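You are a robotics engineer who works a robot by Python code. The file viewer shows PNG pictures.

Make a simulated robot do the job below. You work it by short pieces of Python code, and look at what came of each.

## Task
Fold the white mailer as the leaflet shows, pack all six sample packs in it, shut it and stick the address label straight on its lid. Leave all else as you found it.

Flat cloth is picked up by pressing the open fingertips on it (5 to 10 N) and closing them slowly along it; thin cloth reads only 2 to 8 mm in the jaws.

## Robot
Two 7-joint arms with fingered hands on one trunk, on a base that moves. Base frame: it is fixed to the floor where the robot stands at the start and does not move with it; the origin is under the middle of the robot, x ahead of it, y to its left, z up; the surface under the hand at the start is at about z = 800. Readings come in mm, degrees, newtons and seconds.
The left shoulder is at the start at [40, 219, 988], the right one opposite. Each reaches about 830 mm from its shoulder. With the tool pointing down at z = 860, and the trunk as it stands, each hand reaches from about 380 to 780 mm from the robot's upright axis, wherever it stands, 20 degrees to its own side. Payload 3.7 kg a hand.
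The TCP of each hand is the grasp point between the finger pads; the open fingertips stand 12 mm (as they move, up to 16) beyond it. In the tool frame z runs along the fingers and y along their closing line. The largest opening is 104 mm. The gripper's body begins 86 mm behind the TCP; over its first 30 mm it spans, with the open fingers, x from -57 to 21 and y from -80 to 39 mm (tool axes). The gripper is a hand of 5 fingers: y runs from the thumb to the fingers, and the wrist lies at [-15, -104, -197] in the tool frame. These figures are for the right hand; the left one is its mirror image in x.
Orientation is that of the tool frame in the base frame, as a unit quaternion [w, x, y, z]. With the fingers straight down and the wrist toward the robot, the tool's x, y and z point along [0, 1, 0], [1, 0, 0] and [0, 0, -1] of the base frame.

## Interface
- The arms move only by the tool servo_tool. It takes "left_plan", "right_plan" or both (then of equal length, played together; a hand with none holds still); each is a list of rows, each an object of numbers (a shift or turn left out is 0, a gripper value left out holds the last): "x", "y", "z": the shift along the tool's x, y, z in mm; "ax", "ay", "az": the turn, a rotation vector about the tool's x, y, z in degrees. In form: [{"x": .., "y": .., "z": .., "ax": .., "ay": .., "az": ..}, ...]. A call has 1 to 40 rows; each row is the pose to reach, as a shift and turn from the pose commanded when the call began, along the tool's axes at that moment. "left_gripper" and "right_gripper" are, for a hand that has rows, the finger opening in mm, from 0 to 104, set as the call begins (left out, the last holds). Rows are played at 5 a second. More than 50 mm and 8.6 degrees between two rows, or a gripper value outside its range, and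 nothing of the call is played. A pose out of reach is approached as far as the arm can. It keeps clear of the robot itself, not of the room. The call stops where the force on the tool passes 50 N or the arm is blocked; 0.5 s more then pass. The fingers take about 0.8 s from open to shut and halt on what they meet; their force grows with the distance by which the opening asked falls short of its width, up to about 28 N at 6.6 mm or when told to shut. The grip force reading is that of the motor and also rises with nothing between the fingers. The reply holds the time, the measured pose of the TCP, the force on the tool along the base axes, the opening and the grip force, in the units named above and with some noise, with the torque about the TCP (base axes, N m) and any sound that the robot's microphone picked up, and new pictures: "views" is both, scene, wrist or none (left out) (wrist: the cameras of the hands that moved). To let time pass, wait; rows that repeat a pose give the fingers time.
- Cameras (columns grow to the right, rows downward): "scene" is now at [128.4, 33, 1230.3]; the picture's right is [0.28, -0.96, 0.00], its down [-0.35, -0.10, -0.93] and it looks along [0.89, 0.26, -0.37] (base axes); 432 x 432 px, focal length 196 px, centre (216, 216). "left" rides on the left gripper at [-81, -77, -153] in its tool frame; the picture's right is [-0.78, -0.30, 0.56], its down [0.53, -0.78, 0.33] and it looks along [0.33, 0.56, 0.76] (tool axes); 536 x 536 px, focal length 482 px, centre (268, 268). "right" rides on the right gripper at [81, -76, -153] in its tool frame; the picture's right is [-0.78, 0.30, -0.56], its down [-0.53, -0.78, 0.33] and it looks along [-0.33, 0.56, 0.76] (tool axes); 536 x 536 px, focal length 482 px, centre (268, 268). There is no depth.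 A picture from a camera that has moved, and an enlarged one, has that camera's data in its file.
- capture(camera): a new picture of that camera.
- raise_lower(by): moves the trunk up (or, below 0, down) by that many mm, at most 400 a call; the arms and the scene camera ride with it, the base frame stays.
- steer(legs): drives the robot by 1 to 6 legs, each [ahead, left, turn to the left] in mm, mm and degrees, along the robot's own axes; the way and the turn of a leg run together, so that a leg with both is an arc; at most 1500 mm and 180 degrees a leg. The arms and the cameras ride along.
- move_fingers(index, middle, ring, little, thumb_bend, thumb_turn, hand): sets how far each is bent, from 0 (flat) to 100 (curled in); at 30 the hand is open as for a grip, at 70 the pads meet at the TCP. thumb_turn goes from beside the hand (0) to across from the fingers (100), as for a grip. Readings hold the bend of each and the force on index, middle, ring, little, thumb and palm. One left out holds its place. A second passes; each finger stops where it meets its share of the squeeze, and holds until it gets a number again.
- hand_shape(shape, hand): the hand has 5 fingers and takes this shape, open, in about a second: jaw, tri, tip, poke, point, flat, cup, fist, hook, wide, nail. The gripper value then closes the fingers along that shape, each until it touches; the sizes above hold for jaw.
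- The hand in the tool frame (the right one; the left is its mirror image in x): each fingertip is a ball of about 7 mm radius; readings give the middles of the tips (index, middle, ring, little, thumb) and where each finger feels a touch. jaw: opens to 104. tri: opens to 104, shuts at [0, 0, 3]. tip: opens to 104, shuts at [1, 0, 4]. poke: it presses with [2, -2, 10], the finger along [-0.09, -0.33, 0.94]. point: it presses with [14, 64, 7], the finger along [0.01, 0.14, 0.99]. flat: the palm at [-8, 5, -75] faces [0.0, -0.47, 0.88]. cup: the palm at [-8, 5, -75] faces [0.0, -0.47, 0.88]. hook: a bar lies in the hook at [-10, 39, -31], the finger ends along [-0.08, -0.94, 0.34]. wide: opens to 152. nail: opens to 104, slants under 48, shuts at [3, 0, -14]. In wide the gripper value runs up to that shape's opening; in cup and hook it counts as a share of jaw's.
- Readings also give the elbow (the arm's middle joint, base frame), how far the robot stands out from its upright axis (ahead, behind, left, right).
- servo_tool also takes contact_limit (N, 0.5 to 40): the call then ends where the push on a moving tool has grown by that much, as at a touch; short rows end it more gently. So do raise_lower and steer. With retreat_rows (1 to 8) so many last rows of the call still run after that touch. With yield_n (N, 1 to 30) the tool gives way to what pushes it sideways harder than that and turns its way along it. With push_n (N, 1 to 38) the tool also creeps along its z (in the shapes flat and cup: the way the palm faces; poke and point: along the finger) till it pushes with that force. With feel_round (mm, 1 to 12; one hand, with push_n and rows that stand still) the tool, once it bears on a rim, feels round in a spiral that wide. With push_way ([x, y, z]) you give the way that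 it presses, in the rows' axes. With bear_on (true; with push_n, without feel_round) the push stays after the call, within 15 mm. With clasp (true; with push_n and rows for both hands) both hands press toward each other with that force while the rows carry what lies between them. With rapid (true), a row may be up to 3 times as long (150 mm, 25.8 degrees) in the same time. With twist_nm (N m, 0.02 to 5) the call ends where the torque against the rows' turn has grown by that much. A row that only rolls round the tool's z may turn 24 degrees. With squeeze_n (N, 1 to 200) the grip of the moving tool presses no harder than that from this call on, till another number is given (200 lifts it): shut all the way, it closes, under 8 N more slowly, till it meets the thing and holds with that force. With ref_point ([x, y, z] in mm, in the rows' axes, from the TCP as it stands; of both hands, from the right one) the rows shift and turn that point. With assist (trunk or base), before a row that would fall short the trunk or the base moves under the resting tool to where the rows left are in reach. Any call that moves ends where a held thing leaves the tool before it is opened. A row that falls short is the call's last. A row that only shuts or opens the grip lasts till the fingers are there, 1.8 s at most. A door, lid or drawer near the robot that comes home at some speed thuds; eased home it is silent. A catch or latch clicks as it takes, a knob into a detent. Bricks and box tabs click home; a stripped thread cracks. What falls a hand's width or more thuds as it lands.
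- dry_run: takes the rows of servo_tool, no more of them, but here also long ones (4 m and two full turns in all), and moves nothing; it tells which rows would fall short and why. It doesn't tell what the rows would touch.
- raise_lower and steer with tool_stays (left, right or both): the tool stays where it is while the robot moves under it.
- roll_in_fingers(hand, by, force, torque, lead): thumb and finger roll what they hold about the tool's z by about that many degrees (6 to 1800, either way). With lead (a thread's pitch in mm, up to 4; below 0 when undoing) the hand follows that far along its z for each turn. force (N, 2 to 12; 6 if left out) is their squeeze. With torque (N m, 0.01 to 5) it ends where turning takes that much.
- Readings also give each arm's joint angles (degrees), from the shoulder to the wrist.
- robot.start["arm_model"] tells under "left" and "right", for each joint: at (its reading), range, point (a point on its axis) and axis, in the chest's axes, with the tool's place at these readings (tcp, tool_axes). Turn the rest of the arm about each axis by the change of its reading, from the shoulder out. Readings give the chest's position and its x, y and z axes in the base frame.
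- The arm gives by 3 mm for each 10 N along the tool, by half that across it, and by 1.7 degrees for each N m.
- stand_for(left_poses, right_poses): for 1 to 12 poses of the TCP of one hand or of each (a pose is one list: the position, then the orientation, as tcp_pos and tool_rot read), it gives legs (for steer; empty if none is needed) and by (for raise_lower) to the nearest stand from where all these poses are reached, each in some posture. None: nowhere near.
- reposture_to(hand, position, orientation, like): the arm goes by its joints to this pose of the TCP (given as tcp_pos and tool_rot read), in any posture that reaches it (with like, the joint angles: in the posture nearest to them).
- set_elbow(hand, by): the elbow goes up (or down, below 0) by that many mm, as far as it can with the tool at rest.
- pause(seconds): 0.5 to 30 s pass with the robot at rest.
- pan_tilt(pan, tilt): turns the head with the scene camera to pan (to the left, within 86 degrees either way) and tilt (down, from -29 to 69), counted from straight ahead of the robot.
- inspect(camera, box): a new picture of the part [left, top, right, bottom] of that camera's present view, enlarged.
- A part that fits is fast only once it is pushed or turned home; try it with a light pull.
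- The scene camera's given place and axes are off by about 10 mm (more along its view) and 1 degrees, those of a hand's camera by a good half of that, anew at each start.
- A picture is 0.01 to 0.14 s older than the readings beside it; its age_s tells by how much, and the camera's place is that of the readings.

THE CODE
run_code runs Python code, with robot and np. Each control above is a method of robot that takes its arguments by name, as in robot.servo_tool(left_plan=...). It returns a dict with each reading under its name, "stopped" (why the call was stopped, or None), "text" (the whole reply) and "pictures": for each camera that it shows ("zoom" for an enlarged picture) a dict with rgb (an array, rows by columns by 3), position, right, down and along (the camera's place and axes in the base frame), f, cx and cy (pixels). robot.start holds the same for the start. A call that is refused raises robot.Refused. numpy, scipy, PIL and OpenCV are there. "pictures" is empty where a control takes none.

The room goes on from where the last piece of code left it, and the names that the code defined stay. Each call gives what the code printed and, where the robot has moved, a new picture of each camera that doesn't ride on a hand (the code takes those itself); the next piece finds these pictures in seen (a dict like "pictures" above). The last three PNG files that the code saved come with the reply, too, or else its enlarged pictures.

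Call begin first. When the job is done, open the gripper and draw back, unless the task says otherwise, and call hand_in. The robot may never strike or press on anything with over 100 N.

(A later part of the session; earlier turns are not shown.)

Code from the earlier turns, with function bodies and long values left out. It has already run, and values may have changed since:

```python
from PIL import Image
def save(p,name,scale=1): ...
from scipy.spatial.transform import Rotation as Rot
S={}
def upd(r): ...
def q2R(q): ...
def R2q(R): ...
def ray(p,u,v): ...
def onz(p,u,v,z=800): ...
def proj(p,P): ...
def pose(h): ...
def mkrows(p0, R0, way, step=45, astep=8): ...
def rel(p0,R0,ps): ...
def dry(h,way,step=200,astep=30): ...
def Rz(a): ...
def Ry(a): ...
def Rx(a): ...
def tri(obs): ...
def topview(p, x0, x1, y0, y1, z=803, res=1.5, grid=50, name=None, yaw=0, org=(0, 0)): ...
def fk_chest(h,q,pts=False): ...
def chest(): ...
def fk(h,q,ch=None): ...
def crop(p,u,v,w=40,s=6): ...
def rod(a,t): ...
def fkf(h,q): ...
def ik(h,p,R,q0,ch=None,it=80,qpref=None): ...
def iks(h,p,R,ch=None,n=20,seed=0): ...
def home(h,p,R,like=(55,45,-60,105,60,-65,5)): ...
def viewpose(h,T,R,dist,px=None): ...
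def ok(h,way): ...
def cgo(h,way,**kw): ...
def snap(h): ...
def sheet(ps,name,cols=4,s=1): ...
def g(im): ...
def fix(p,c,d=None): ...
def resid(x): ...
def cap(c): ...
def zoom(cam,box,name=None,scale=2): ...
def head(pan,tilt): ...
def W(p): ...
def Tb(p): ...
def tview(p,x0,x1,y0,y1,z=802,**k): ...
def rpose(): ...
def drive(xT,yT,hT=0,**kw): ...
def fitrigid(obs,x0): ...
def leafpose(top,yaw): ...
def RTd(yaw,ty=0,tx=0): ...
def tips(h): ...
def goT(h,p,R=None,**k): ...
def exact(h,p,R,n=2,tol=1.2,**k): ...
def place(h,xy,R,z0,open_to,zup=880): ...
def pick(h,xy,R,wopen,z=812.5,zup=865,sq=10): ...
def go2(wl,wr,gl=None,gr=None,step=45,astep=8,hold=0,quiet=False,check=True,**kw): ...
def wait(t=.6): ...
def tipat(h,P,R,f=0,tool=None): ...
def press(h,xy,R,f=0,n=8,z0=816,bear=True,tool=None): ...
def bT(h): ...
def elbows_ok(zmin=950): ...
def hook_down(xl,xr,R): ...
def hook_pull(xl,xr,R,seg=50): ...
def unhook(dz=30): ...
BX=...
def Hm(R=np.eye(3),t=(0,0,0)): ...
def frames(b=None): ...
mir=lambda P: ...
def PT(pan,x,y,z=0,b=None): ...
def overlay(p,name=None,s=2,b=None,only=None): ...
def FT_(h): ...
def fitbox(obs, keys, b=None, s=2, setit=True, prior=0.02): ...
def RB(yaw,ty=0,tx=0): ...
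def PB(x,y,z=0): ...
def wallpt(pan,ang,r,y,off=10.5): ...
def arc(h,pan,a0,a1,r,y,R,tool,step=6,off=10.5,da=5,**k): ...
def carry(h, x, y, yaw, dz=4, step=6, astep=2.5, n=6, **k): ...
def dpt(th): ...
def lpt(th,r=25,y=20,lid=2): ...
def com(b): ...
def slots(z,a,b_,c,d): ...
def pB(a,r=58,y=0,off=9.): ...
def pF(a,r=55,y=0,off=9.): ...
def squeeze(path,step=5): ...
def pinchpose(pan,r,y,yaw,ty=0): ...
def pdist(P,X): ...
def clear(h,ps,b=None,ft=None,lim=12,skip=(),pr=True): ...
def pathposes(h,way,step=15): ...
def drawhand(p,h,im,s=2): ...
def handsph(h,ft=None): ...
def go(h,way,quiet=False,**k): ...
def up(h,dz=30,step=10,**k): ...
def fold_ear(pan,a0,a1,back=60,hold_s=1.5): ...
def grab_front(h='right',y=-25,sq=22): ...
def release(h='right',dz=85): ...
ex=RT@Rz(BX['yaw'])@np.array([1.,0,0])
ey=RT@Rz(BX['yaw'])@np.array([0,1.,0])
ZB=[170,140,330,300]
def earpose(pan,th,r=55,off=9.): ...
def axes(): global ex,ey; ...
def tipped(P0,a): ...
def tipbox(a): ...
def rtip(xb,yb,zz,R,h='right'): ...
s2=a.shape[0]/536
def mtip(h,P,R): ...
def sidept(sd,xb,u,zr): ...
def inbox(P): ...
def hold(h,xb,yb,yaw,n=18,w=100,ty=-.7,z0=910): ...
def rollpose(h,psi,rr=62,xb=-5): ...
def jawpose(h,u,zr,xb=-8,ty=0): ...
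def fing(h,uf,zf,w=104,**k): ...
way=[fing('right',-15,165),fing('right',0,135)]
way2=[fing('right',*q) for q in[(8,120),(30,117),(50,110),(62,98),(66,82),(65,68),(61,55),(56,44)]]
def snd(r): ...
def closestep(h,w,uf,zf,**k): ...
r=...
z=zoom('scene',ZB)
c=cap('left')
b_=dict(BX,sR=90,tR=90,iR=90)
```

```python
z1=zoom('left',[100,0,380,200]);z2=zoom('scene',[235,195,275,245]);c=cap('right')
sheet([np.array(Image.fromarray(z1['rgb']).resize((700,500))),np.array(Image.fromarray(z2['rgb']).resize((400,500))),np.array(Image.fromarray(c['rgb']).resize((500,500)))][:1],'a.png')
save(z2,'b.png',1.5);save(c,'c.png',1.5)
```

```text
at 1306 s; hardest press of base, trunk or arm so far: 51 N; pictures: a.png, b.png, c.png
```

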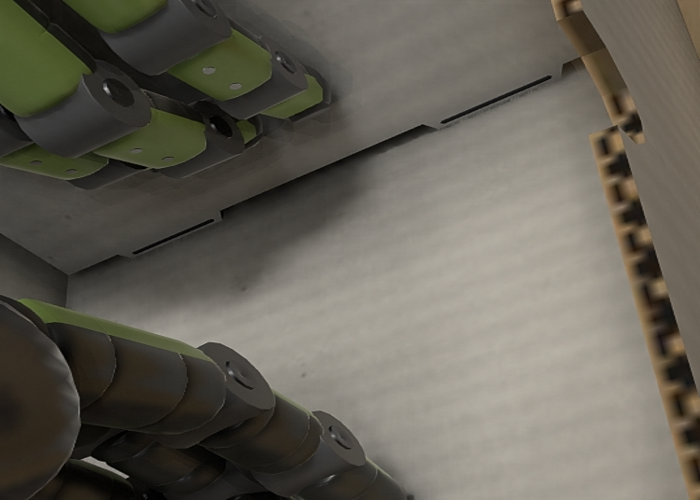

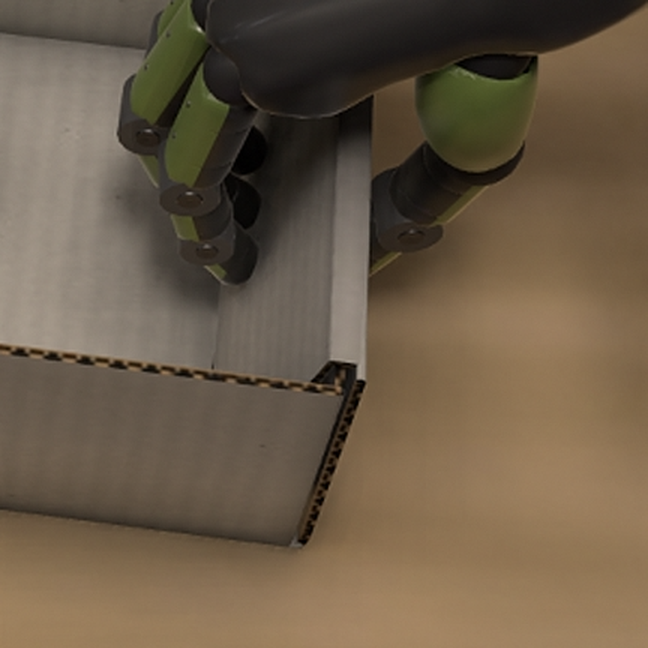

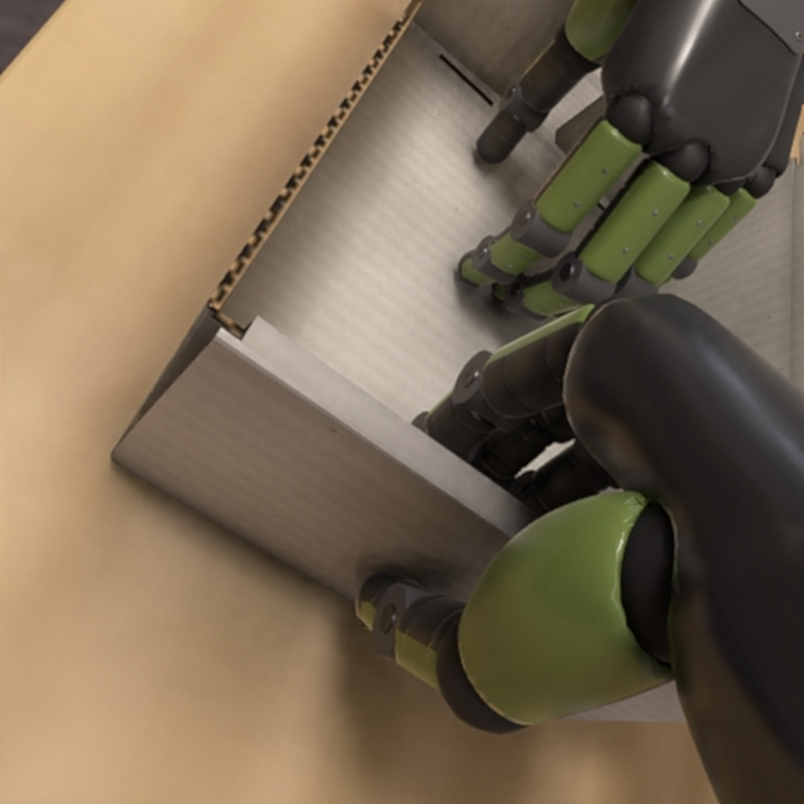

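```python
def rollpinch(h,angs,P0=None,c=None):
    p,R=P0 or pose(h);c=p+R@np.array(S[h+'_fingertips'][4]) if c is None else c
    sg=1 if h=='right' else -1
    for a in angs:
        Q=Rot.from_rotvec(np.radians(a)*sg*ex).as_matrix()
        r=go(h,(c+Q@(p-c),Q@R),grip=0,squeeze_n=28,hold=3,astep=1.5,quiet=True);t=[inbox(q) for q in tips(h)]
        print(a,'mid',t[1].round(1),'th',t[4].round(1),'w',S[h+'_width'],S[h+'_finger forces'],np.round(FT_(h),1),snd(r))
        if snd(r) or S[h+'_width']<11: break
    return r
r=rollpinch('right',[0,3,6,9])
c=cap('left');save(c,'a.png',1.5)
```

```text
0 mid [   2.6 -101.9   29.4] th [  -7.3 -130.2   30.5] w 19.8 [13.9, 6.2, 3.6, 0.0, 18.9, 0.1] [3.8 4.7 3.1] []
3 mid [   1.  -109.3   28.3] th [  -9.7 -127.9   28.2] w 10.8 [15.0, 6.2, 0.3, 1.6, 22.9, 0.1] [-2.1 -0.9  1.2] ['heard: click, click']
at 1309 s; hardest press of base, trunk or arm so far: 51 N; pictures: scene, a.png
```

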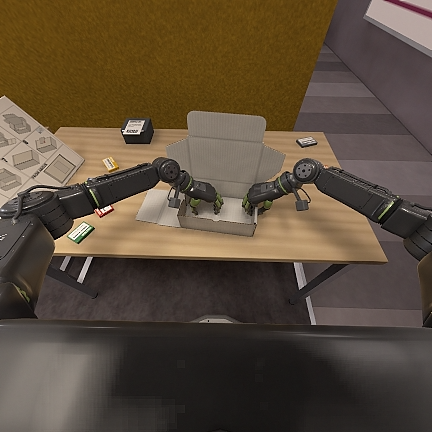

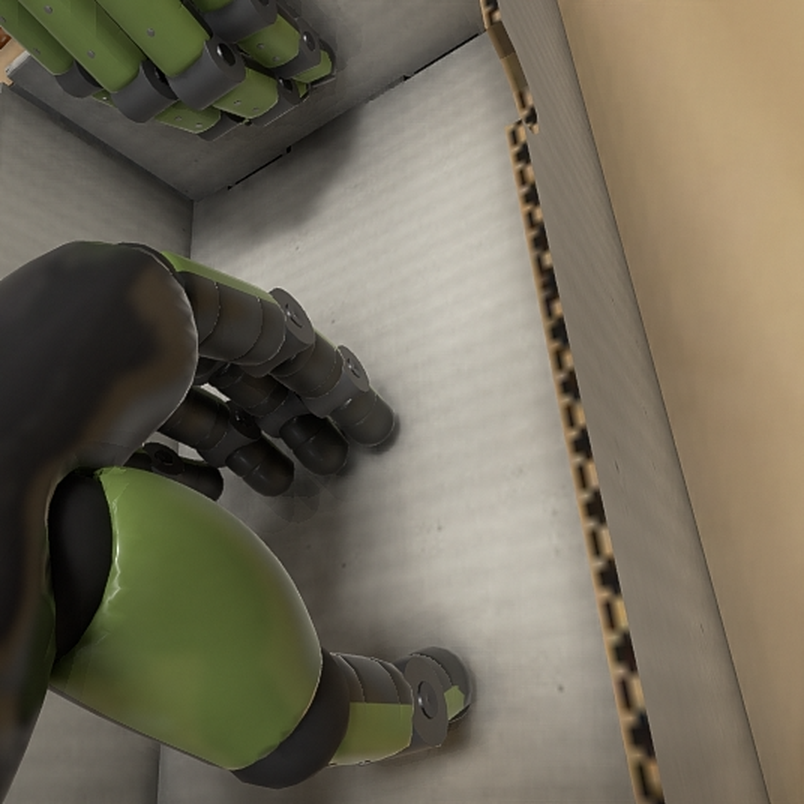

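```python
p,R=pose('right');r=go('right',(p,R),grip=55,hold=8,quiet=True);print(snd(r))
up('right',120,step=15)
BX.update(sR=90,tR=90,iR=90,F=90,B=89)
c=cap('left');
up('left',30);up('left',150,step=25)
p,R=pose('left');cgo('left',(p+170*ey,R),quiet=True)
p,R=pose('right');cgo('right',(p-120*ey+[0,0,30],R),quiet=True)
ZB=[130,130,290,290]
z=zoom('scene',ZB);overlay(z,'a.png');save(c,'b.png')
```

```text
[]
  [held-left stop] left t=1314.9 T=[165.2  27.8 820.9] F=[-0.8 -0.3  0.9] w=54.6 ff=[0.1, 0.0, 0.0, 0.0, 0.0, 0.0] elbow=[ -41.  340. 1066.] stopped in row 3 (left hand): the held thing left the tool; the commanded pose is now the measured o
at 1321 s; hardest press of base, trunk or arm so far: 51 N; pictures: scene, a.png, b.png
```

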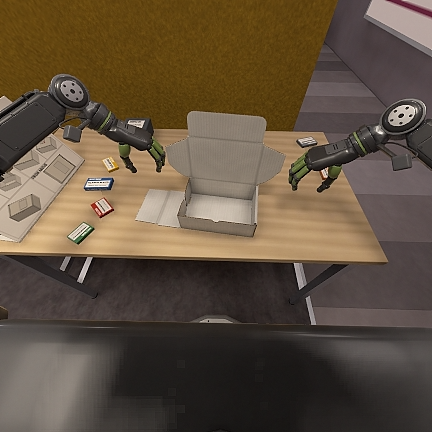

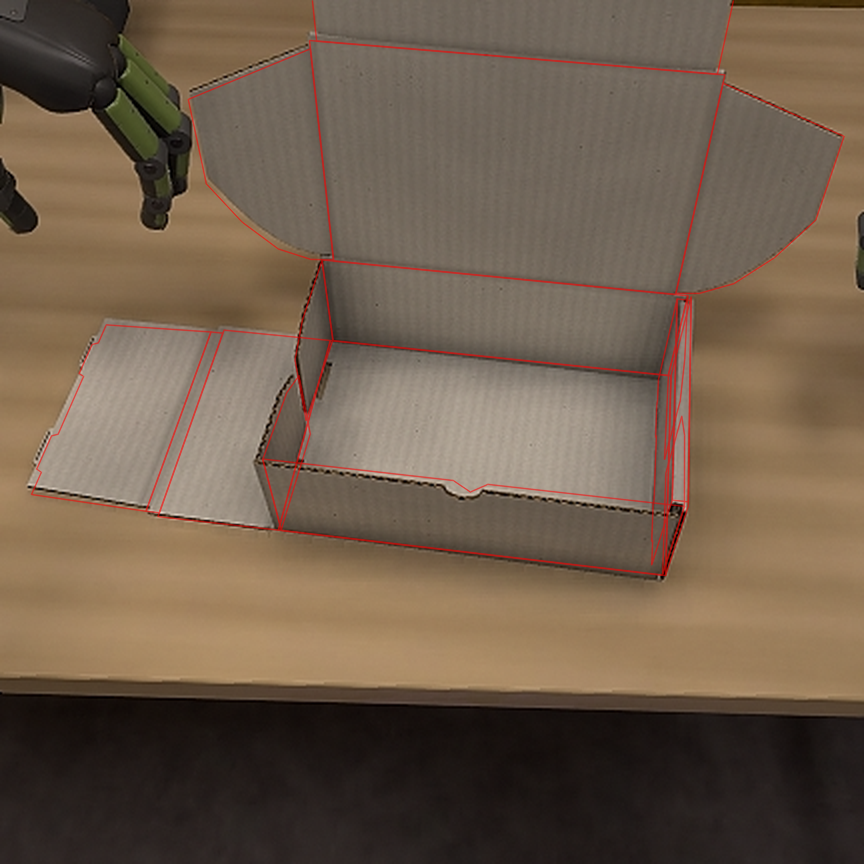

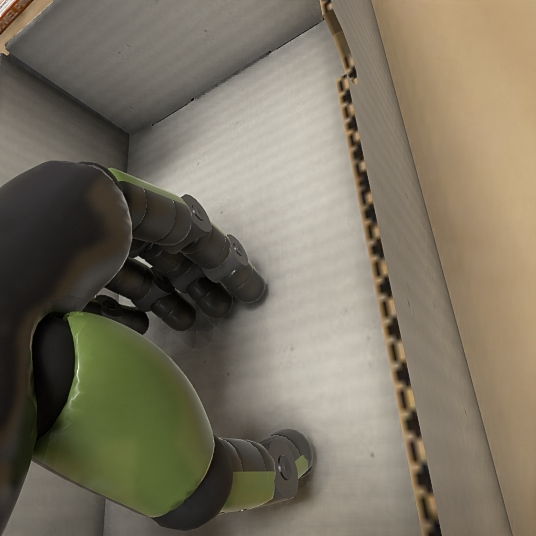

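```python
fitbox([(z,'F',79.5,-122,258,461),(z,'F',79.5,122,678,512),(z,'base',-82,124,277,529),(z,'base',42,119.5,324,380),(z,'dR',72,127,844,134),(z,'B',79.5,122,322,260),(z,'iL',79,76,27,487),(z,'iL',79,-76,105,319),(z,'lid',158,114,310,34),(z,'dL',72,-127,189,92)],['x','y','yaw','F','B','lid','dL']);axes()
upd(robot.hand_shape(shape='flat',hand='left'))
Rl=RB(-88,-3)
Pl=PB(-62,335,0);Pl[2]=870
print(S['left_fingertips'],S['left_elbow'])
p,R=pose('left');cgo('left',[(mtip('left',Pl+[0,0,100],Rl))],quiet=True)
print(bT('left'))
Pp,Rp=pinchpose('F',45,0,8)
way=[(Pp+[0,0,150],Rp)]
clear('right',pathposes('right',way));cgo('right',way,grip=48,quiet=True)
grab_front('right',y=0,sq=22)
PR0=pose('right')
cgo('right',[tipped(PR0,a) for a in(4,8,13)],step=6,astep=2)
cgo('left',[(mtip('left',Pl,Rl))],quiet=True)
Pl[2]=815;r=cgo('left',[(mtip('left',Pl,Rl))],step=8,contact_limit=3);print(tips('left'))
z=zoom('scene',ZB);c=cap('left');sheet([overlay(z,b=tipbox(13),s=1.7),overlay(c,b=tipbox(13),s=s2)],'a.png')
```

```text
{'x': 173.5, 'y': -20.7, 'yaw': -6.7, 'F': 87.4, 'B': 90.3, 'lid': -6.2, 'dL': 15.8} res mm [0.6 0.5 2.1 0.4 1.2 1.1 2.1 1.7 0.5 0.3]
[[-10.2, 91.9, -20.0], [10.8, 100.4, -13.1], [32.4, 90.6, -17.7], [53.3, 72.9, -33.2], [-43.9, 54.1, -45.9]] [278.0, 496.4, 1145.6]
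left t=1324.2 T=[144.6 421.  950.9] F=[-0.8  0.1 -0.6] w=96.0 ff=[0.0, 0.0, 0.0, 0.1, 0.0, 0.0] elbow=[-118.  459. 1139.] 
right clear: {}
right clear: {}
right t=1337.6 T=[ 89.4 -11.8 848.3] F=[ 0.3 -0.8 -0.6] w=0.4 ff=[11.5, 5.0, 3.3, 0.0, 19.4, 0.0] elbow=[ -15. -324. 1059.] 
right t=1339.8 T=[105.7 -13.7 884.8] F=[-0.2 -0.2  0.1] w=0.4 ff=[11.3, 4.4, 2.8, 0.0, 18.7, 0.0] elbow=[  -3. -329. 1085.] 
left t=1344.4 T=[148.6 425.4 788.3] F=[ 0.8  0.1 -0.3] w=96.0 ff=[0.0, 0.0, 0.0, 0.0, 0.0, 0.1] elbow=[ -54.  372. 1081.] 
[[128.9 331.8 818. ]
 [150.1 320.1 812.8]
 [173.6 326.6 817.7]
 [195.7 350.1 825.3]
 [102.5 374.3 838.1]]
at 1344 s; hardest press of base, trunk or arm so far: 51 N; pictures: scene, a.png
```

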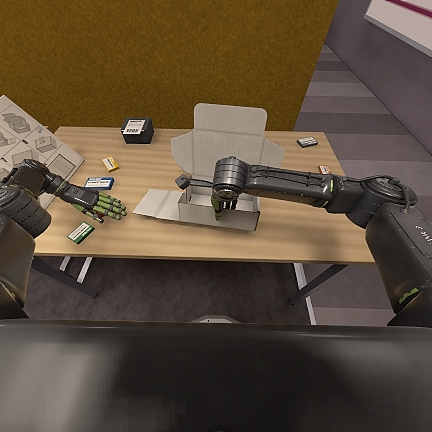

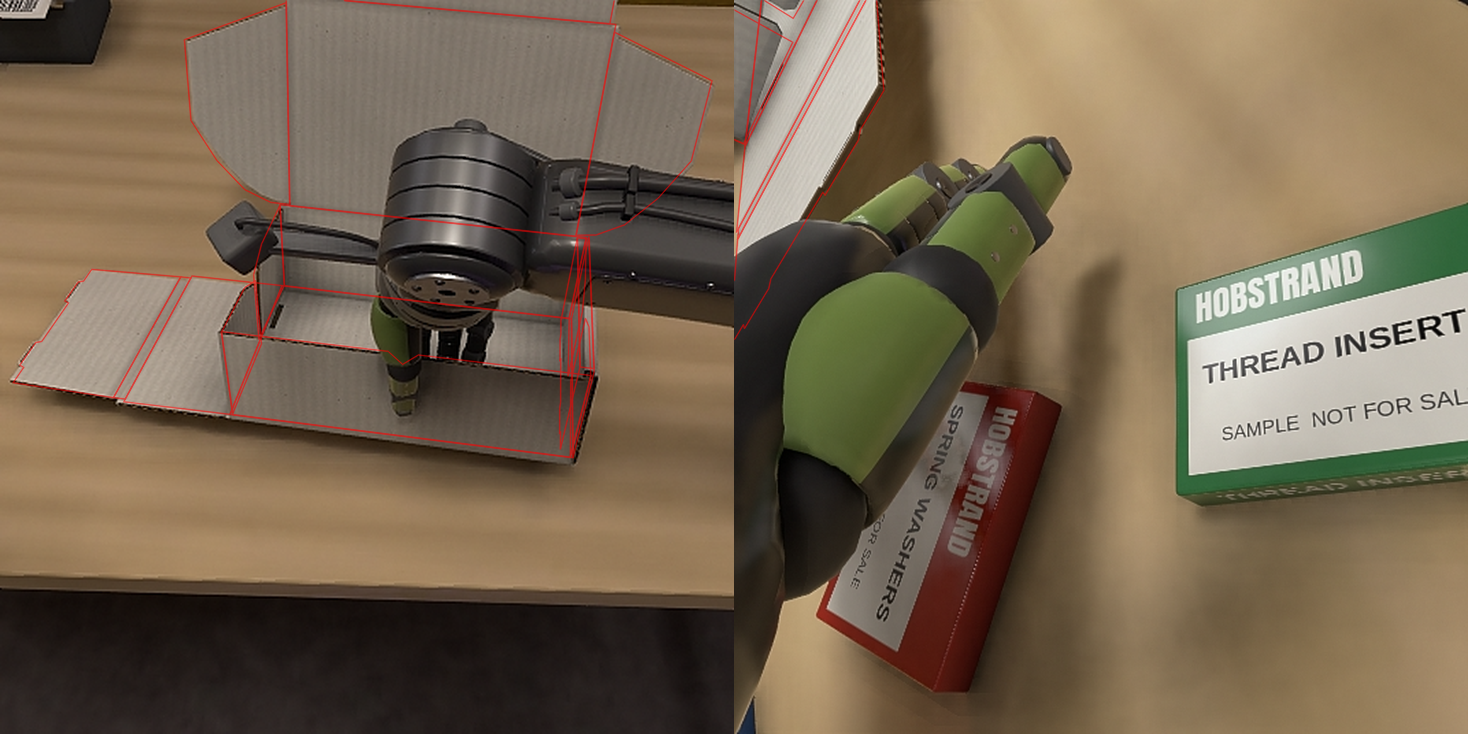

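```python
bb=tipbox(13)
P0=PT('iL',105,64,0,bb);P0[2]=809.5
P1=PT('iL',38,64,0,bb);P1[2]=809.5
r=cgo('left',mtip('left',P0,Rl),step=4,contact_limit=3)
r=cgo('left',mtip('left',P1,Rl),step=4,contact_limit=3);print(tips('left'))
z=zoom('scene',ZB);a=overlay(z,b=bb,s=1.7)
if not r['stopped']:
    p,R=pose('left');r=cgo('left',(p+25*ex+[0,0,2],R),step=4,contact_limit=3)
z=zoom('scene',ZB);sheet([a,overlay(z,b=bb,s=1.7)],'a.png')
```

```text
left t=1345.8 T=[149.4 406.8 786.3] F=[ 0.2 -0.2  0.3] w=96.0 ff=[0.0, 0.1, 0.0, 0.0, 0.0, 0.0] elbow=[ -84.  408. 1072.] 
left t=1349.7 T=[139.7 340.6 785.5] F=[-0.1  0.1 -0.7] w=96.0 ff=[0.0, 0.0, 0.4, 0.0, 0.1, 0.0] elbow=[-116.  437. 1070.] 
[[120.4 246.7 814.8]
 [141.7 235.1 809.6]
 [165.  241.5 813.8]
 [187.1 265.3 822.2]
 [ 93.9 289.1 835.1]]
left t=1351.5 T=[166.3 336.9 787. ] F=[-0.3 -0.1 -0.1] w=96.0 ff=[0.0, 0.0, 0.3, 0.0, 0.1, 0.0] elbow=[ -90.  412. 1065.]
at 1352 s; hardest press of base, trunk or arm so far: 51 N; pictures: scene, a.png
```

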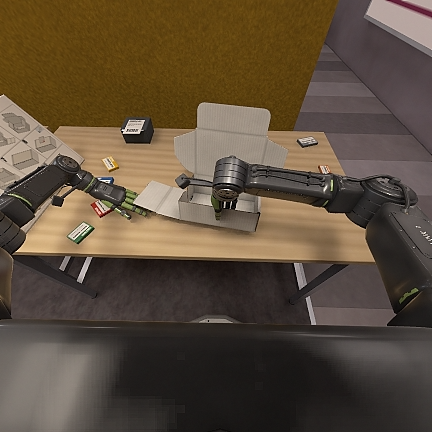

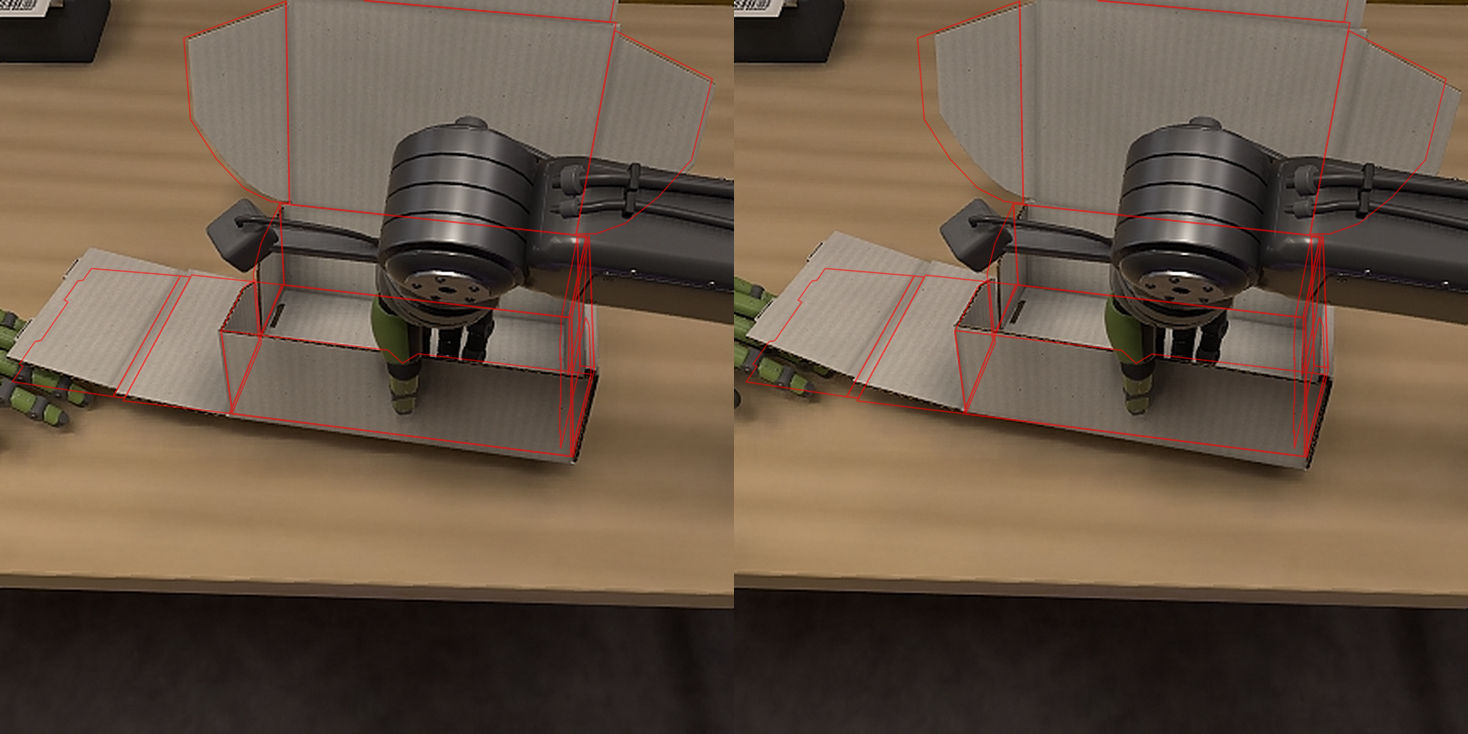

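```python
cgo('right',[tipped(PR0,a_) for a_ in(8,4,0)],step=5,astep=2,contact_limit=6)
release('right',100)
P=PB(-14,-150);cgo('right',(W([P[0],P[1],1000]),RB(65,-.7)),quiet=True)
z=zoom('scene',ZB);overlay(z,'a.png',b=dict(BX,sL=8,iL=7))
```

```text
right t=1354.0 T=[ 88.5 -10.9 850.3] F=[ 0.2 -1.2  1.6] w=0.4 ff=[13.1, 4.2, 1.6, 0.0, 18.5, 0.0] elbow=[ -13. -322. 1059.]
at 1361 s; hardest press of base, trunk or arm so far: 51 N; pictures: scene, a.png
```

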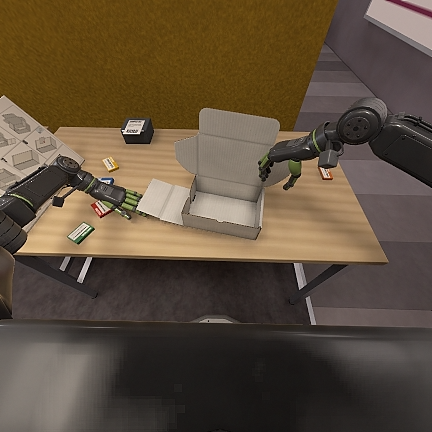

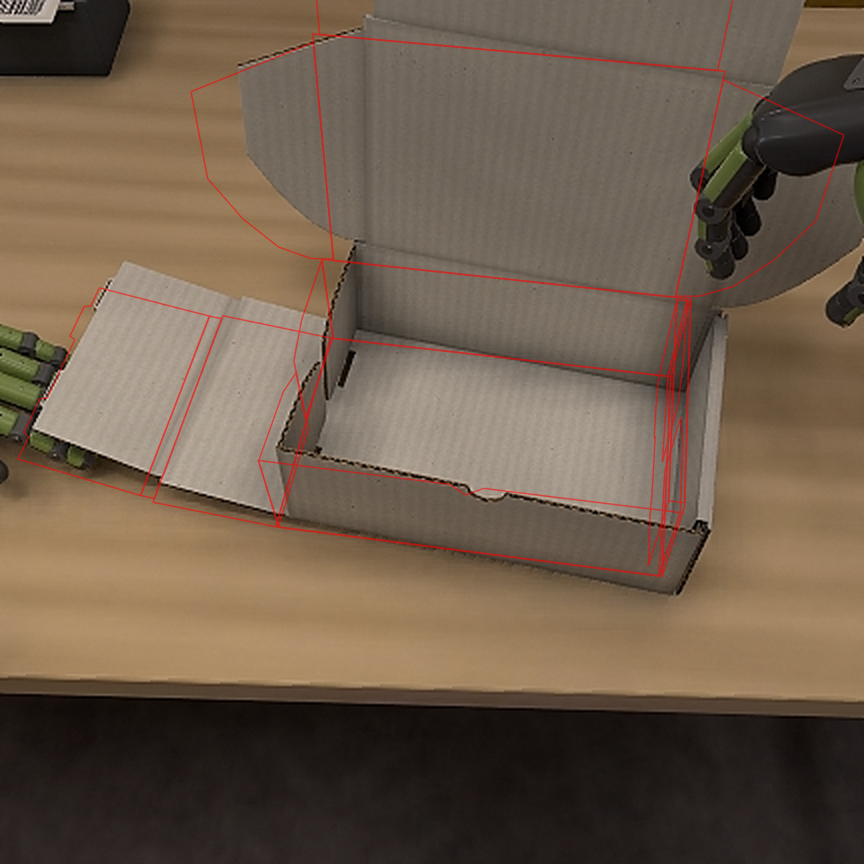

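```python
BX.update(sL=8,iL=7,yaw=-11,y=-33)
fitbox([(z,'F',79.5,-122,278,448),(z,'F',79.5,122,702,532),(z,'base',-82,124,287,517),(z,'base',-82,-124,676,594),(z,'base',42,119.5,347,369),(z,'B',79.5,122,357,242),(z,'iL',79,76,33,429),(z,'iL',79,-76,124,261),(z,'lid',158,114,365,17),(z,'dL',72,-127,238,67)],['x','y','yaw','F','B','lid','dL','sL','iL']);axes()
R=RB(75,-.7);P=PB(-12,-38)
cgo('right',(W([P[0],P[1],1000]),R),grip=55,quiet=True)
hold('right',-12,-38,75,w=55)
print([inbox(t).round() for t in tips('right')],[inbox(t).round() for t in tips('left')])
z=zoom('scene',ZB);overlay(z,'a.png')
```

```text
{'x': 170.1, 'y': -33.3, 'yaw': -10.3, 'F': 88.5, 'B': 78.6, 'lid': 3.4, 'dL': 17.3, 'sL': 16.1, 'iL': 0.0} res mm [2.9 5.7 3.1 2.1 5.8 0.2 3.5 4.7 3.9 0.2]
right clear: {}
right t=1372.7 T=[154.4 -70.6 813.5] F=[-3.8 -5.  18.9] w=49.7 ff=[4.1, 1.1, 0.0, 0.0, 12.8, 0.0] elbow=[ -47. -406. 1068.] 
[array([ -8., -12.,   8.]), array([  9., -12.,   9.]), array([ 27., -13.,  12.]), array([ 42., -14.,  22.]), array([-18., -73.,   8.])] [array([-73., 269.,  14.]), array([-50., 261.,   6.]), array([-29., 269.,  16.]), array([-10., 295.,  26.]), array([-107.,  303.,   36.])]
at 1373 s; hardest press of base, trunk or arm so far: 51 N; pictures: scene, a.png
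```

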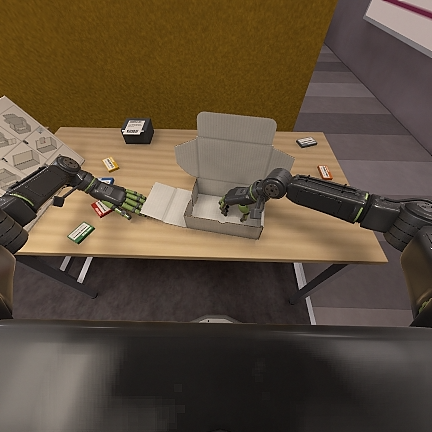

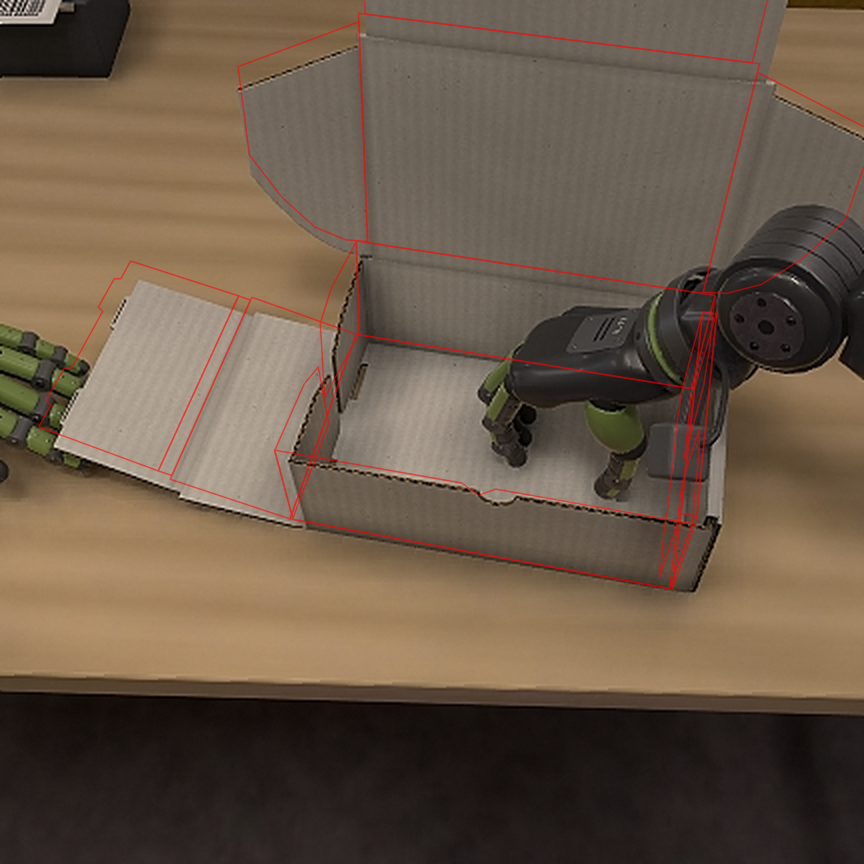

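```python
fitbox([(z,'F',79.5,-122,292,460),(z,'F',79.5,122,710,526),(z,'base',-82,124,305,528),(z,'base',-82,-124,692,590),(z,'base',42,119.5,358,382),(z,'B',79.5,122,364,257),(z,'iL',79,76,54,445),(z,'iL',79,-76,139,281),(z,'lid',158,114,361,34),(z,'lid',158,-114,773,84),(z,'dL',72,-127,238,89)],['x','y','yaw','F','B','lid','dL','sL','iL']);axes()
print([inbox(t).round() for t in tips('right')],[inbox(t).round() for t in tips('left')])
Rl=RB(-88,-3)
way=[]
for th in np.linspace(8,84,14):
    xb=np.interp(th,[8,35],[-48,-8]);r_=np.interp(th,[8,30,86],[135,125,140])
    way.append(mtip('left',sidept('L',xb,-r_*np.cos(np.radians(th)),r_*np.sin(np.radians(th))),Rl))
print(ok('left',way+[rollpose('left',a) for a in(0,40,80,100,125)]))
r=cgo('left',way,step=8,contact_limit=5)
z=zoom('scene',ZB);overlay(z,'a.png',b=dict(BX,sL=80,tL=7,iL=7))
```

```text
{'x': 167.2, 'y': -42.6, 'yaw': -9.2, 'F': 88.0, 'B': 86.9, 'lid': -1.6, 'dL': 15.6, 'sL': 17.9, 'iL': -11.4} res mm [0.7 1.5 0.9 0.9 0.5 1.4 1.5 1.2 0.5 0.6 0.2]
[array([-7., -2.,  8.]), array([11., -2.,  9.]), array([28., -4., 12.]), array([43., -5., 22.]), array([-18., -63.,   8.])] [array([-67., 280.,  14.]), array([-44., 272.,   6.]), array([-22., 279.,  16.]), array([ -3., 304.,  26.]), array([-100.,  315.,   36.])]
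True
left t=1380.2 T=[189.4 241.9 903.3] F=[ 0.4  4.9 -2.1] w=0.0 ff=[0.0, 5.1, 0.0, 0.0, 0.0, 0.0] elbow=[ -69.  407. 1105.] stopped in row 27 (left hand): the force on the tool changed by as much as was asked; the commanded
at 1380 s; hardest press of base, trunk or arm so far: 51 N; pictures: scene, a.png
```

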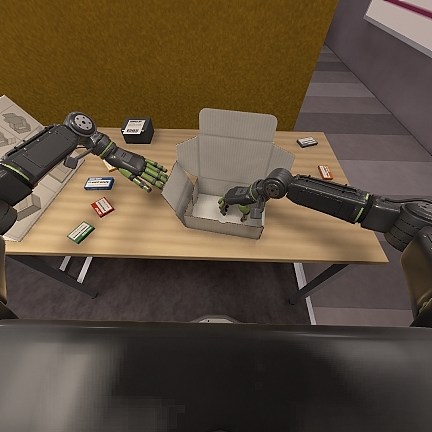

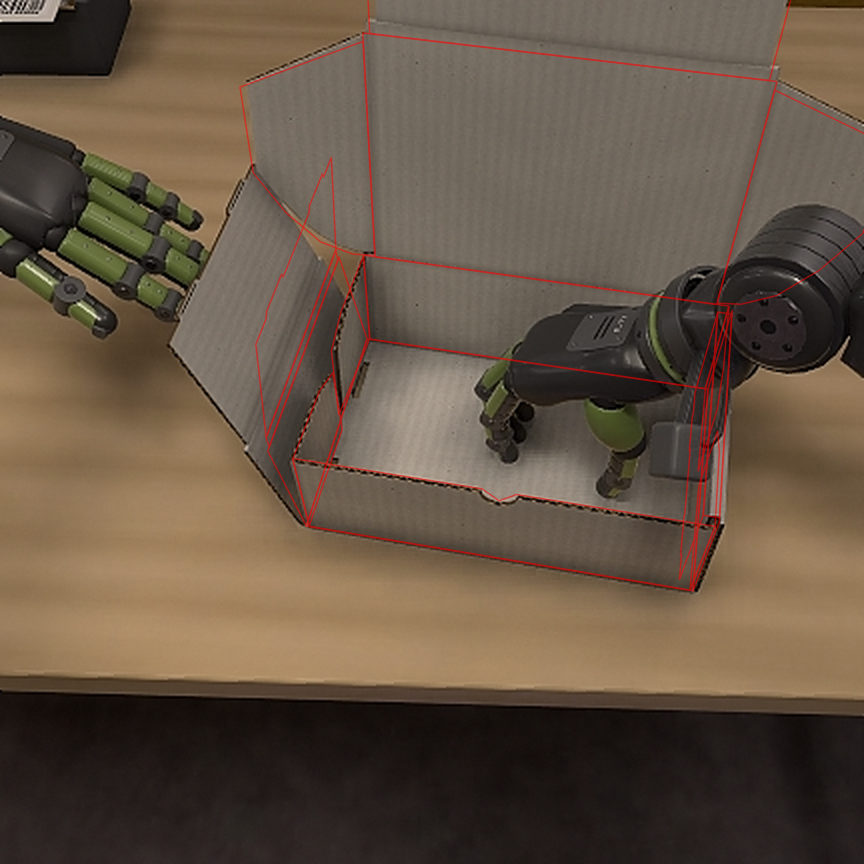

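```python
wait(1);print(bT('left'),[inbox(t).round() for t in tips('left')])
z=zoom('scene',[155,150,215,235]);save(z,'a.png',2);c=cap('left');save(c,'b.png',1.5);c2=cap('right');save(c2,'c.png',1.5)
```

```text
left t=1381.3 T=[189.4 241.9 903.4] F=[ 1.8  5.2 -3.1] w=0.0 ff=[0.1, 5.6, 0.0, 0.0, 0.1, 0.0] elbow=[ -69.  407. 1105.]  [array([-32., 191., 127.]), array([-10., 180., 126.]), array([ 11., 192., 125.]), array([ 33., 213., 140.]), array([-63., 227., 150.])]
at 1381 s; hardest press of base, trunk or arm so far: 51 N; pictures: scene, a.png, b.png, c.png
```

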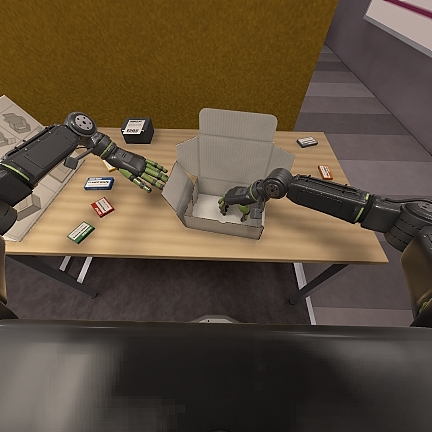

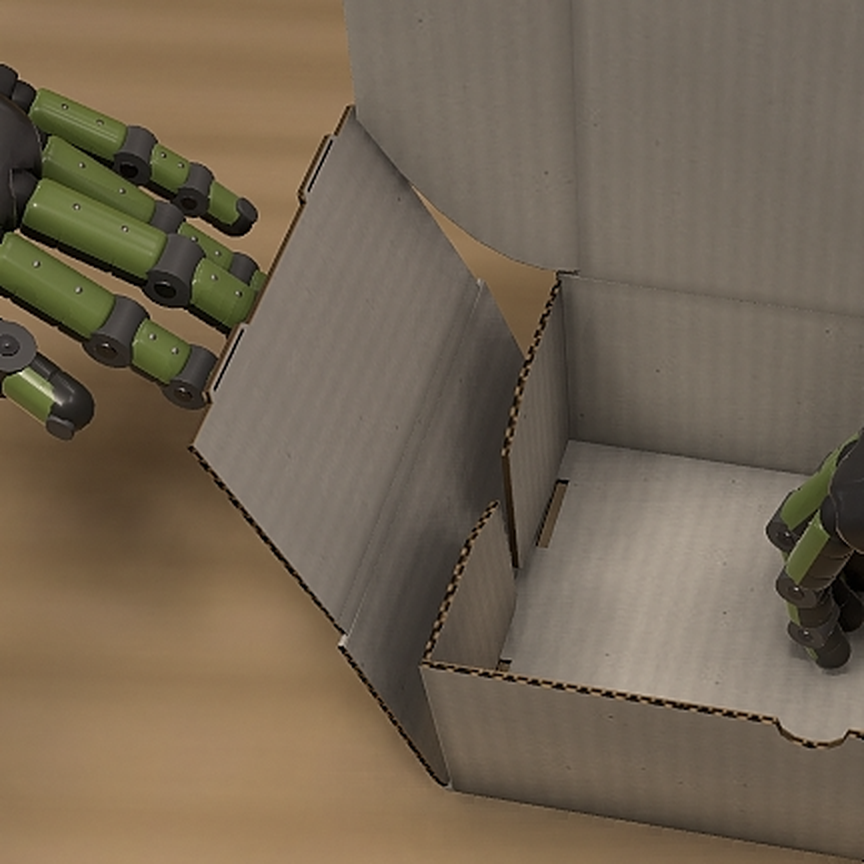

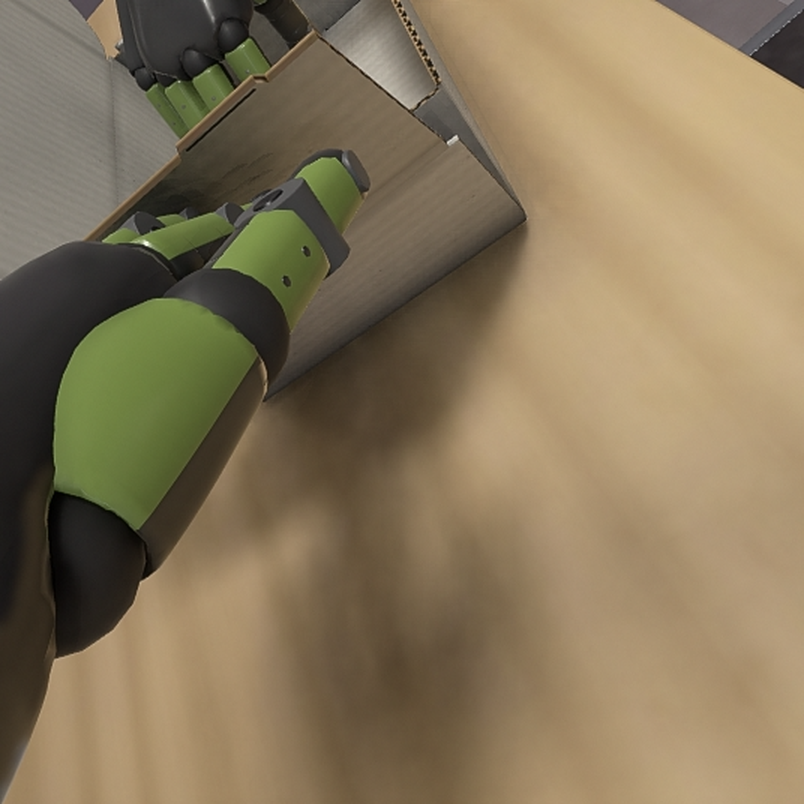

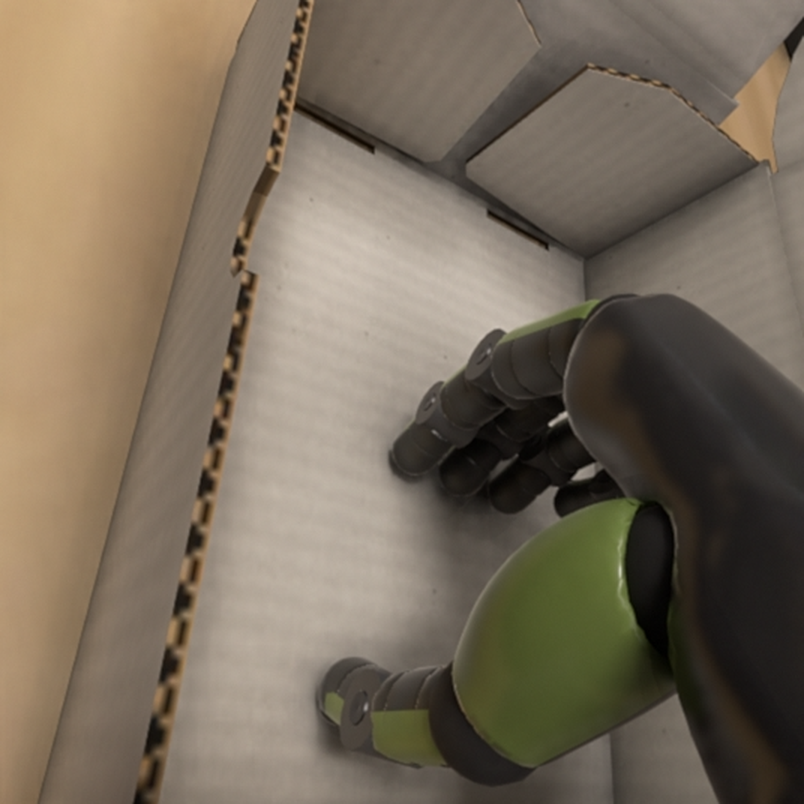

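```python
def spose(h,th,r_,xb=-8,ty=-3):
    sd='R' if h=='right' else 'L';sg=1 if h=='right' else -1
    return mtip(h,sidept(sd,xb,-r_*np.cos(np.radians(th)),r_*np.sin(np.radians(th))),RB(88*sg,ty))
ims=[]
for th in(64,61,57,52,45):
    go('left',spose('left',th,136),step=4,quiet=True);wait(.6);t=inbox(tips('left')[1])
    print(th,round(np.degrees(np.arctan2(t[2],t[1]-124)),1),S['left_finger forces'],np.round(FT_('left'),1))
    if th in(61,52): ims.append(zoom('scene',[150,150,230,235])['rgb'])
sheet(ims,'a.png',s=1.7)
```

```text
64 65.3 [0.0, 4.0, 0.1, 0.0, 0.1, 0.0] [ 0.2  4.2 -2.6]
61 62.2 [0.1, 0.4, 0.0, 0.0, 0.0, 0.1] [0. 1. 0.]
57 55.4 [0.0, 0.3, 0.0, 0.1, 0.0, 0.0] [ 0.6  0.6 -0.4]
52 52.5 [0.0, 0.4, 0.0, 0.1, 0.1, 0.0] [ 0.5 -0.1  0.2]
45 44.4 [0.0, 0.2, 0.0, 0.1, 0.0, 0.0] [0.3 0.4 0.6]
at 1391 s; hardest press of base, trunk or arm so far: 51 N; pictures: scene, a.png
```

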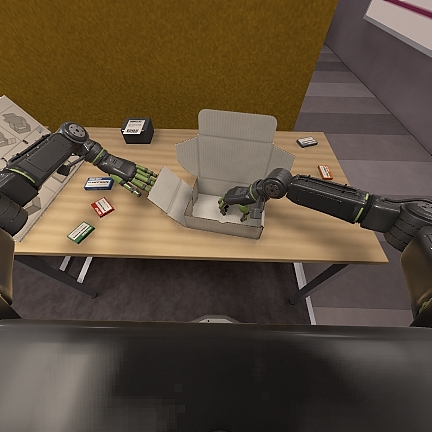

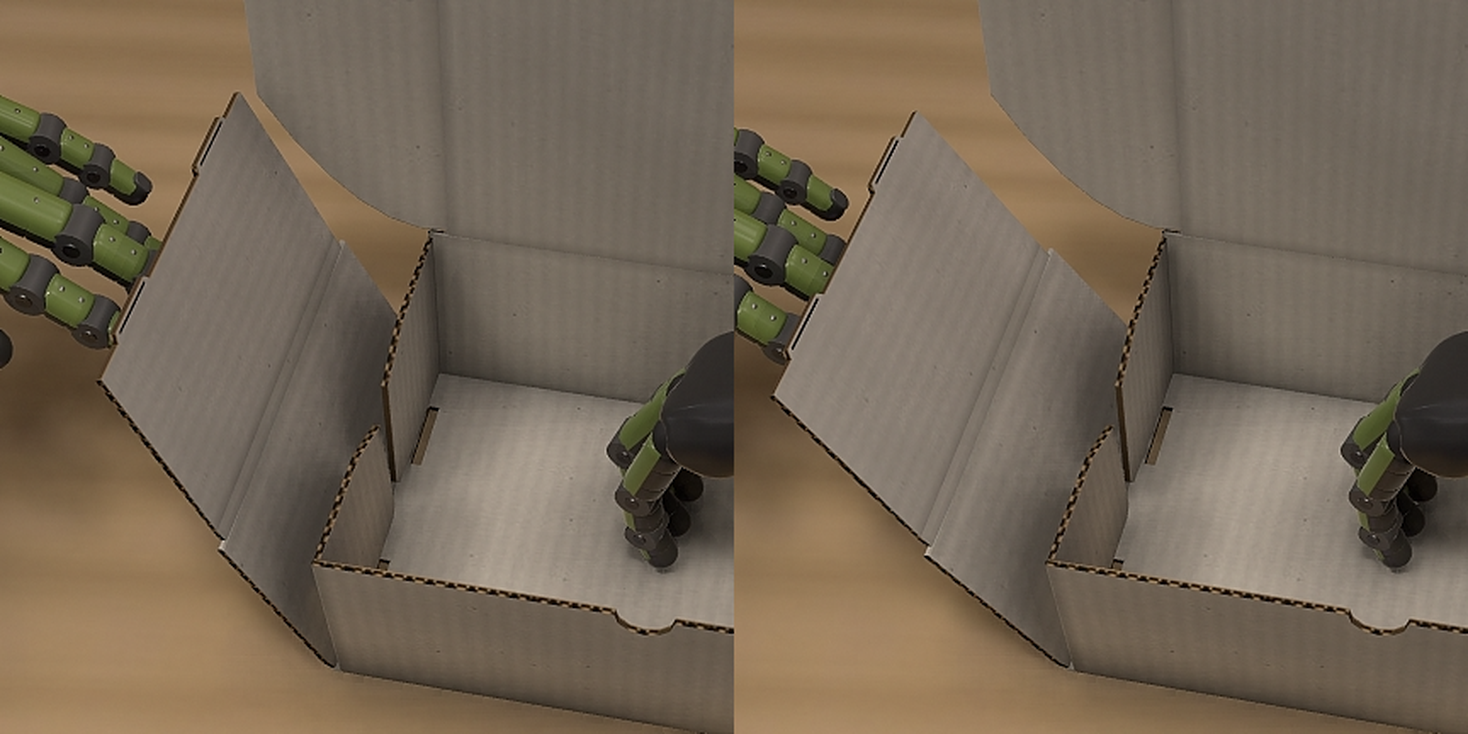

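```python
b1=fitbox([(z,'iL',79,76,190,448),(z,'iL',79,-76,352,105),(z,'sL',80,82,343,645),(z,'sL',80,-82,481,281),(z,'base',-82,124,447,788),(z,'base',82,124,568,440),(z,'F',79.5,-122,423,663),(z,'B',79.5,122,560,274),(z,'eFL',77,64,497,502),(z,'eBL',77,-64,506,452),(z,'base',42,119.5,553,514)],['x','y','yaw','F','B','sL','iL','eFL','eBL'],b=dict(BX,sL=70,iL=0),setit=False)
overlay(z,'a.png',b=b1)
for pan,pt in(('eFL',(77,2)),('eBL',(77,-2)),('dL',(0,-1)),('dL',(15,-3)),('dL',(35,-14)),('tL',(0,-79)),('sL',(80,-82))): 
    print(pan,pt,(np.linalg.inv(frames(b1)['base'])@np.r_[PT(pan,*pt,0,b1),1])[:3].round(1))
```

```text
{'x': 165.6, 'y': -42.8, 'yaw': -9.5, 'F': 87.9, 'B': 84.9, 'sL': 71.4, 'iL': -4.5, 'eFL': 91.0, 'eBL': 89.8} res mm [1.2 1.8 1.  1.3 1.1 1.5 0.1 0.4 0.4 0.  1.1]
eFL (77, 2) [ -5.1 120.7   4.8]
eBL (77, -2) [  5.5 122.3   8.8]
dL (0, -1) [ 89.2 114.   80.2]
dL (15, -3) [ 85.4 128.4  82.6]
dL (35, -14) [ 81.4 147.7  94.2]
tL (0, -79) [ 79.  149.5  75.8]
sL (80, -82) [ 82.  149.5  75.8]
at 1391 s; hardest press of base, trunk or arm so far: 51 N; pictures: a.png
```

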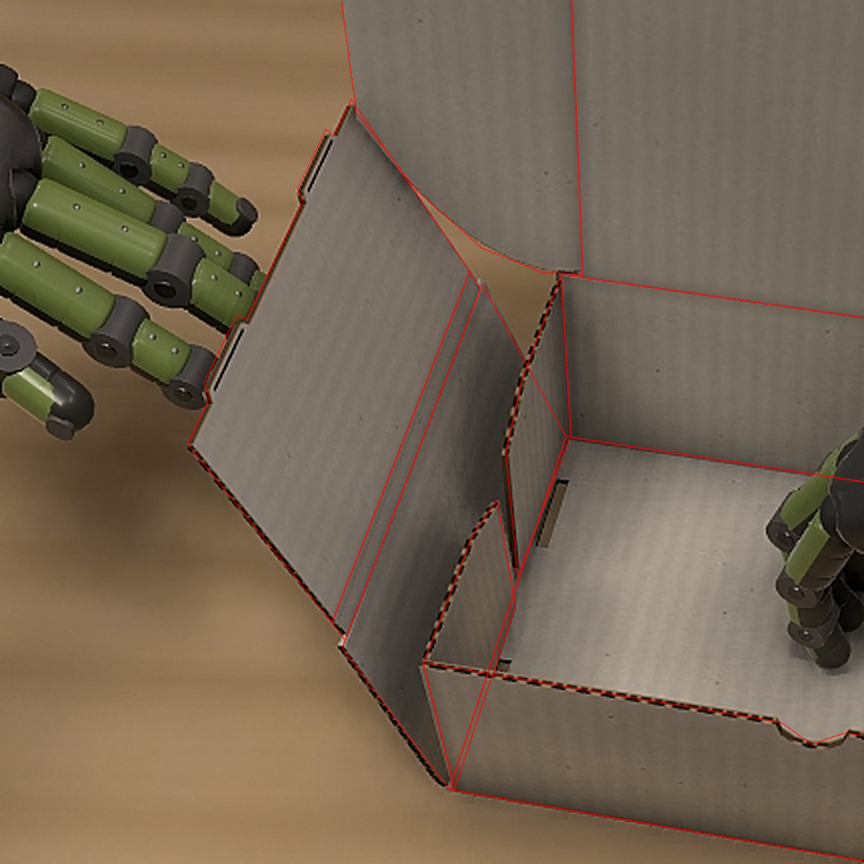

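```python
BX.update({k:b1[k] for k in('x','y','yaw','F','B','eFL','eBL')});BX.update(sL=42,iL=0,tL=0);axes()
Rl=RB(-88,-3);p,R=pose('left')
cgo('left',[(p+70*ey+[0,0,-10],R)],step=15,quiet=True)
Rd=RB(-45,-3)
Pd=PT('dL',50,-95,0);print(inbox(Pd))
n_=Rz(BX['yaw'])@np.array([1.,0,0])
way=[(pose('left')[0]+20*ey+[0,0,110],R),mtip('left',Pd-30*n_,Rd)]
clear('left',pathposes('left',way));cgo('left',way,quiet=True)
r=cgo('left',mtip('left',Pd+55*n_,Rd),step=6,contact_limit=6);wait(1);print(S['left_finger forces'])
z=zoom('scene',ZB);a=overlay(z,s=1.7)
cgo('left',mtip('left',Pd-30*n_,Rd),step=15,quiet=True);wait(1)
z=zoom('scene',[130,90,290,250]);sheet([a,overlay(z,s=1.7)],'a.png')
```

```text
[ 86.8 162.2 175.1]
left clear: {'f2tip-dL': (9, 20)}
left t=1399.2 T=[262.9 175.5 954.3] F=[-2.4  1.2 -0.3] w=0.0 ff=[0.0, 2.6, 0.0, 0.0, 0.0, 0.0] elbow=[ -60.  402. 1127.] 
[0.0, 2.2, 0.1, 0.0, 0.0, 0.0]
at 1403 s; hardest press of base, trunk or arm so far: 51 N; pictures: scene, a.png
```

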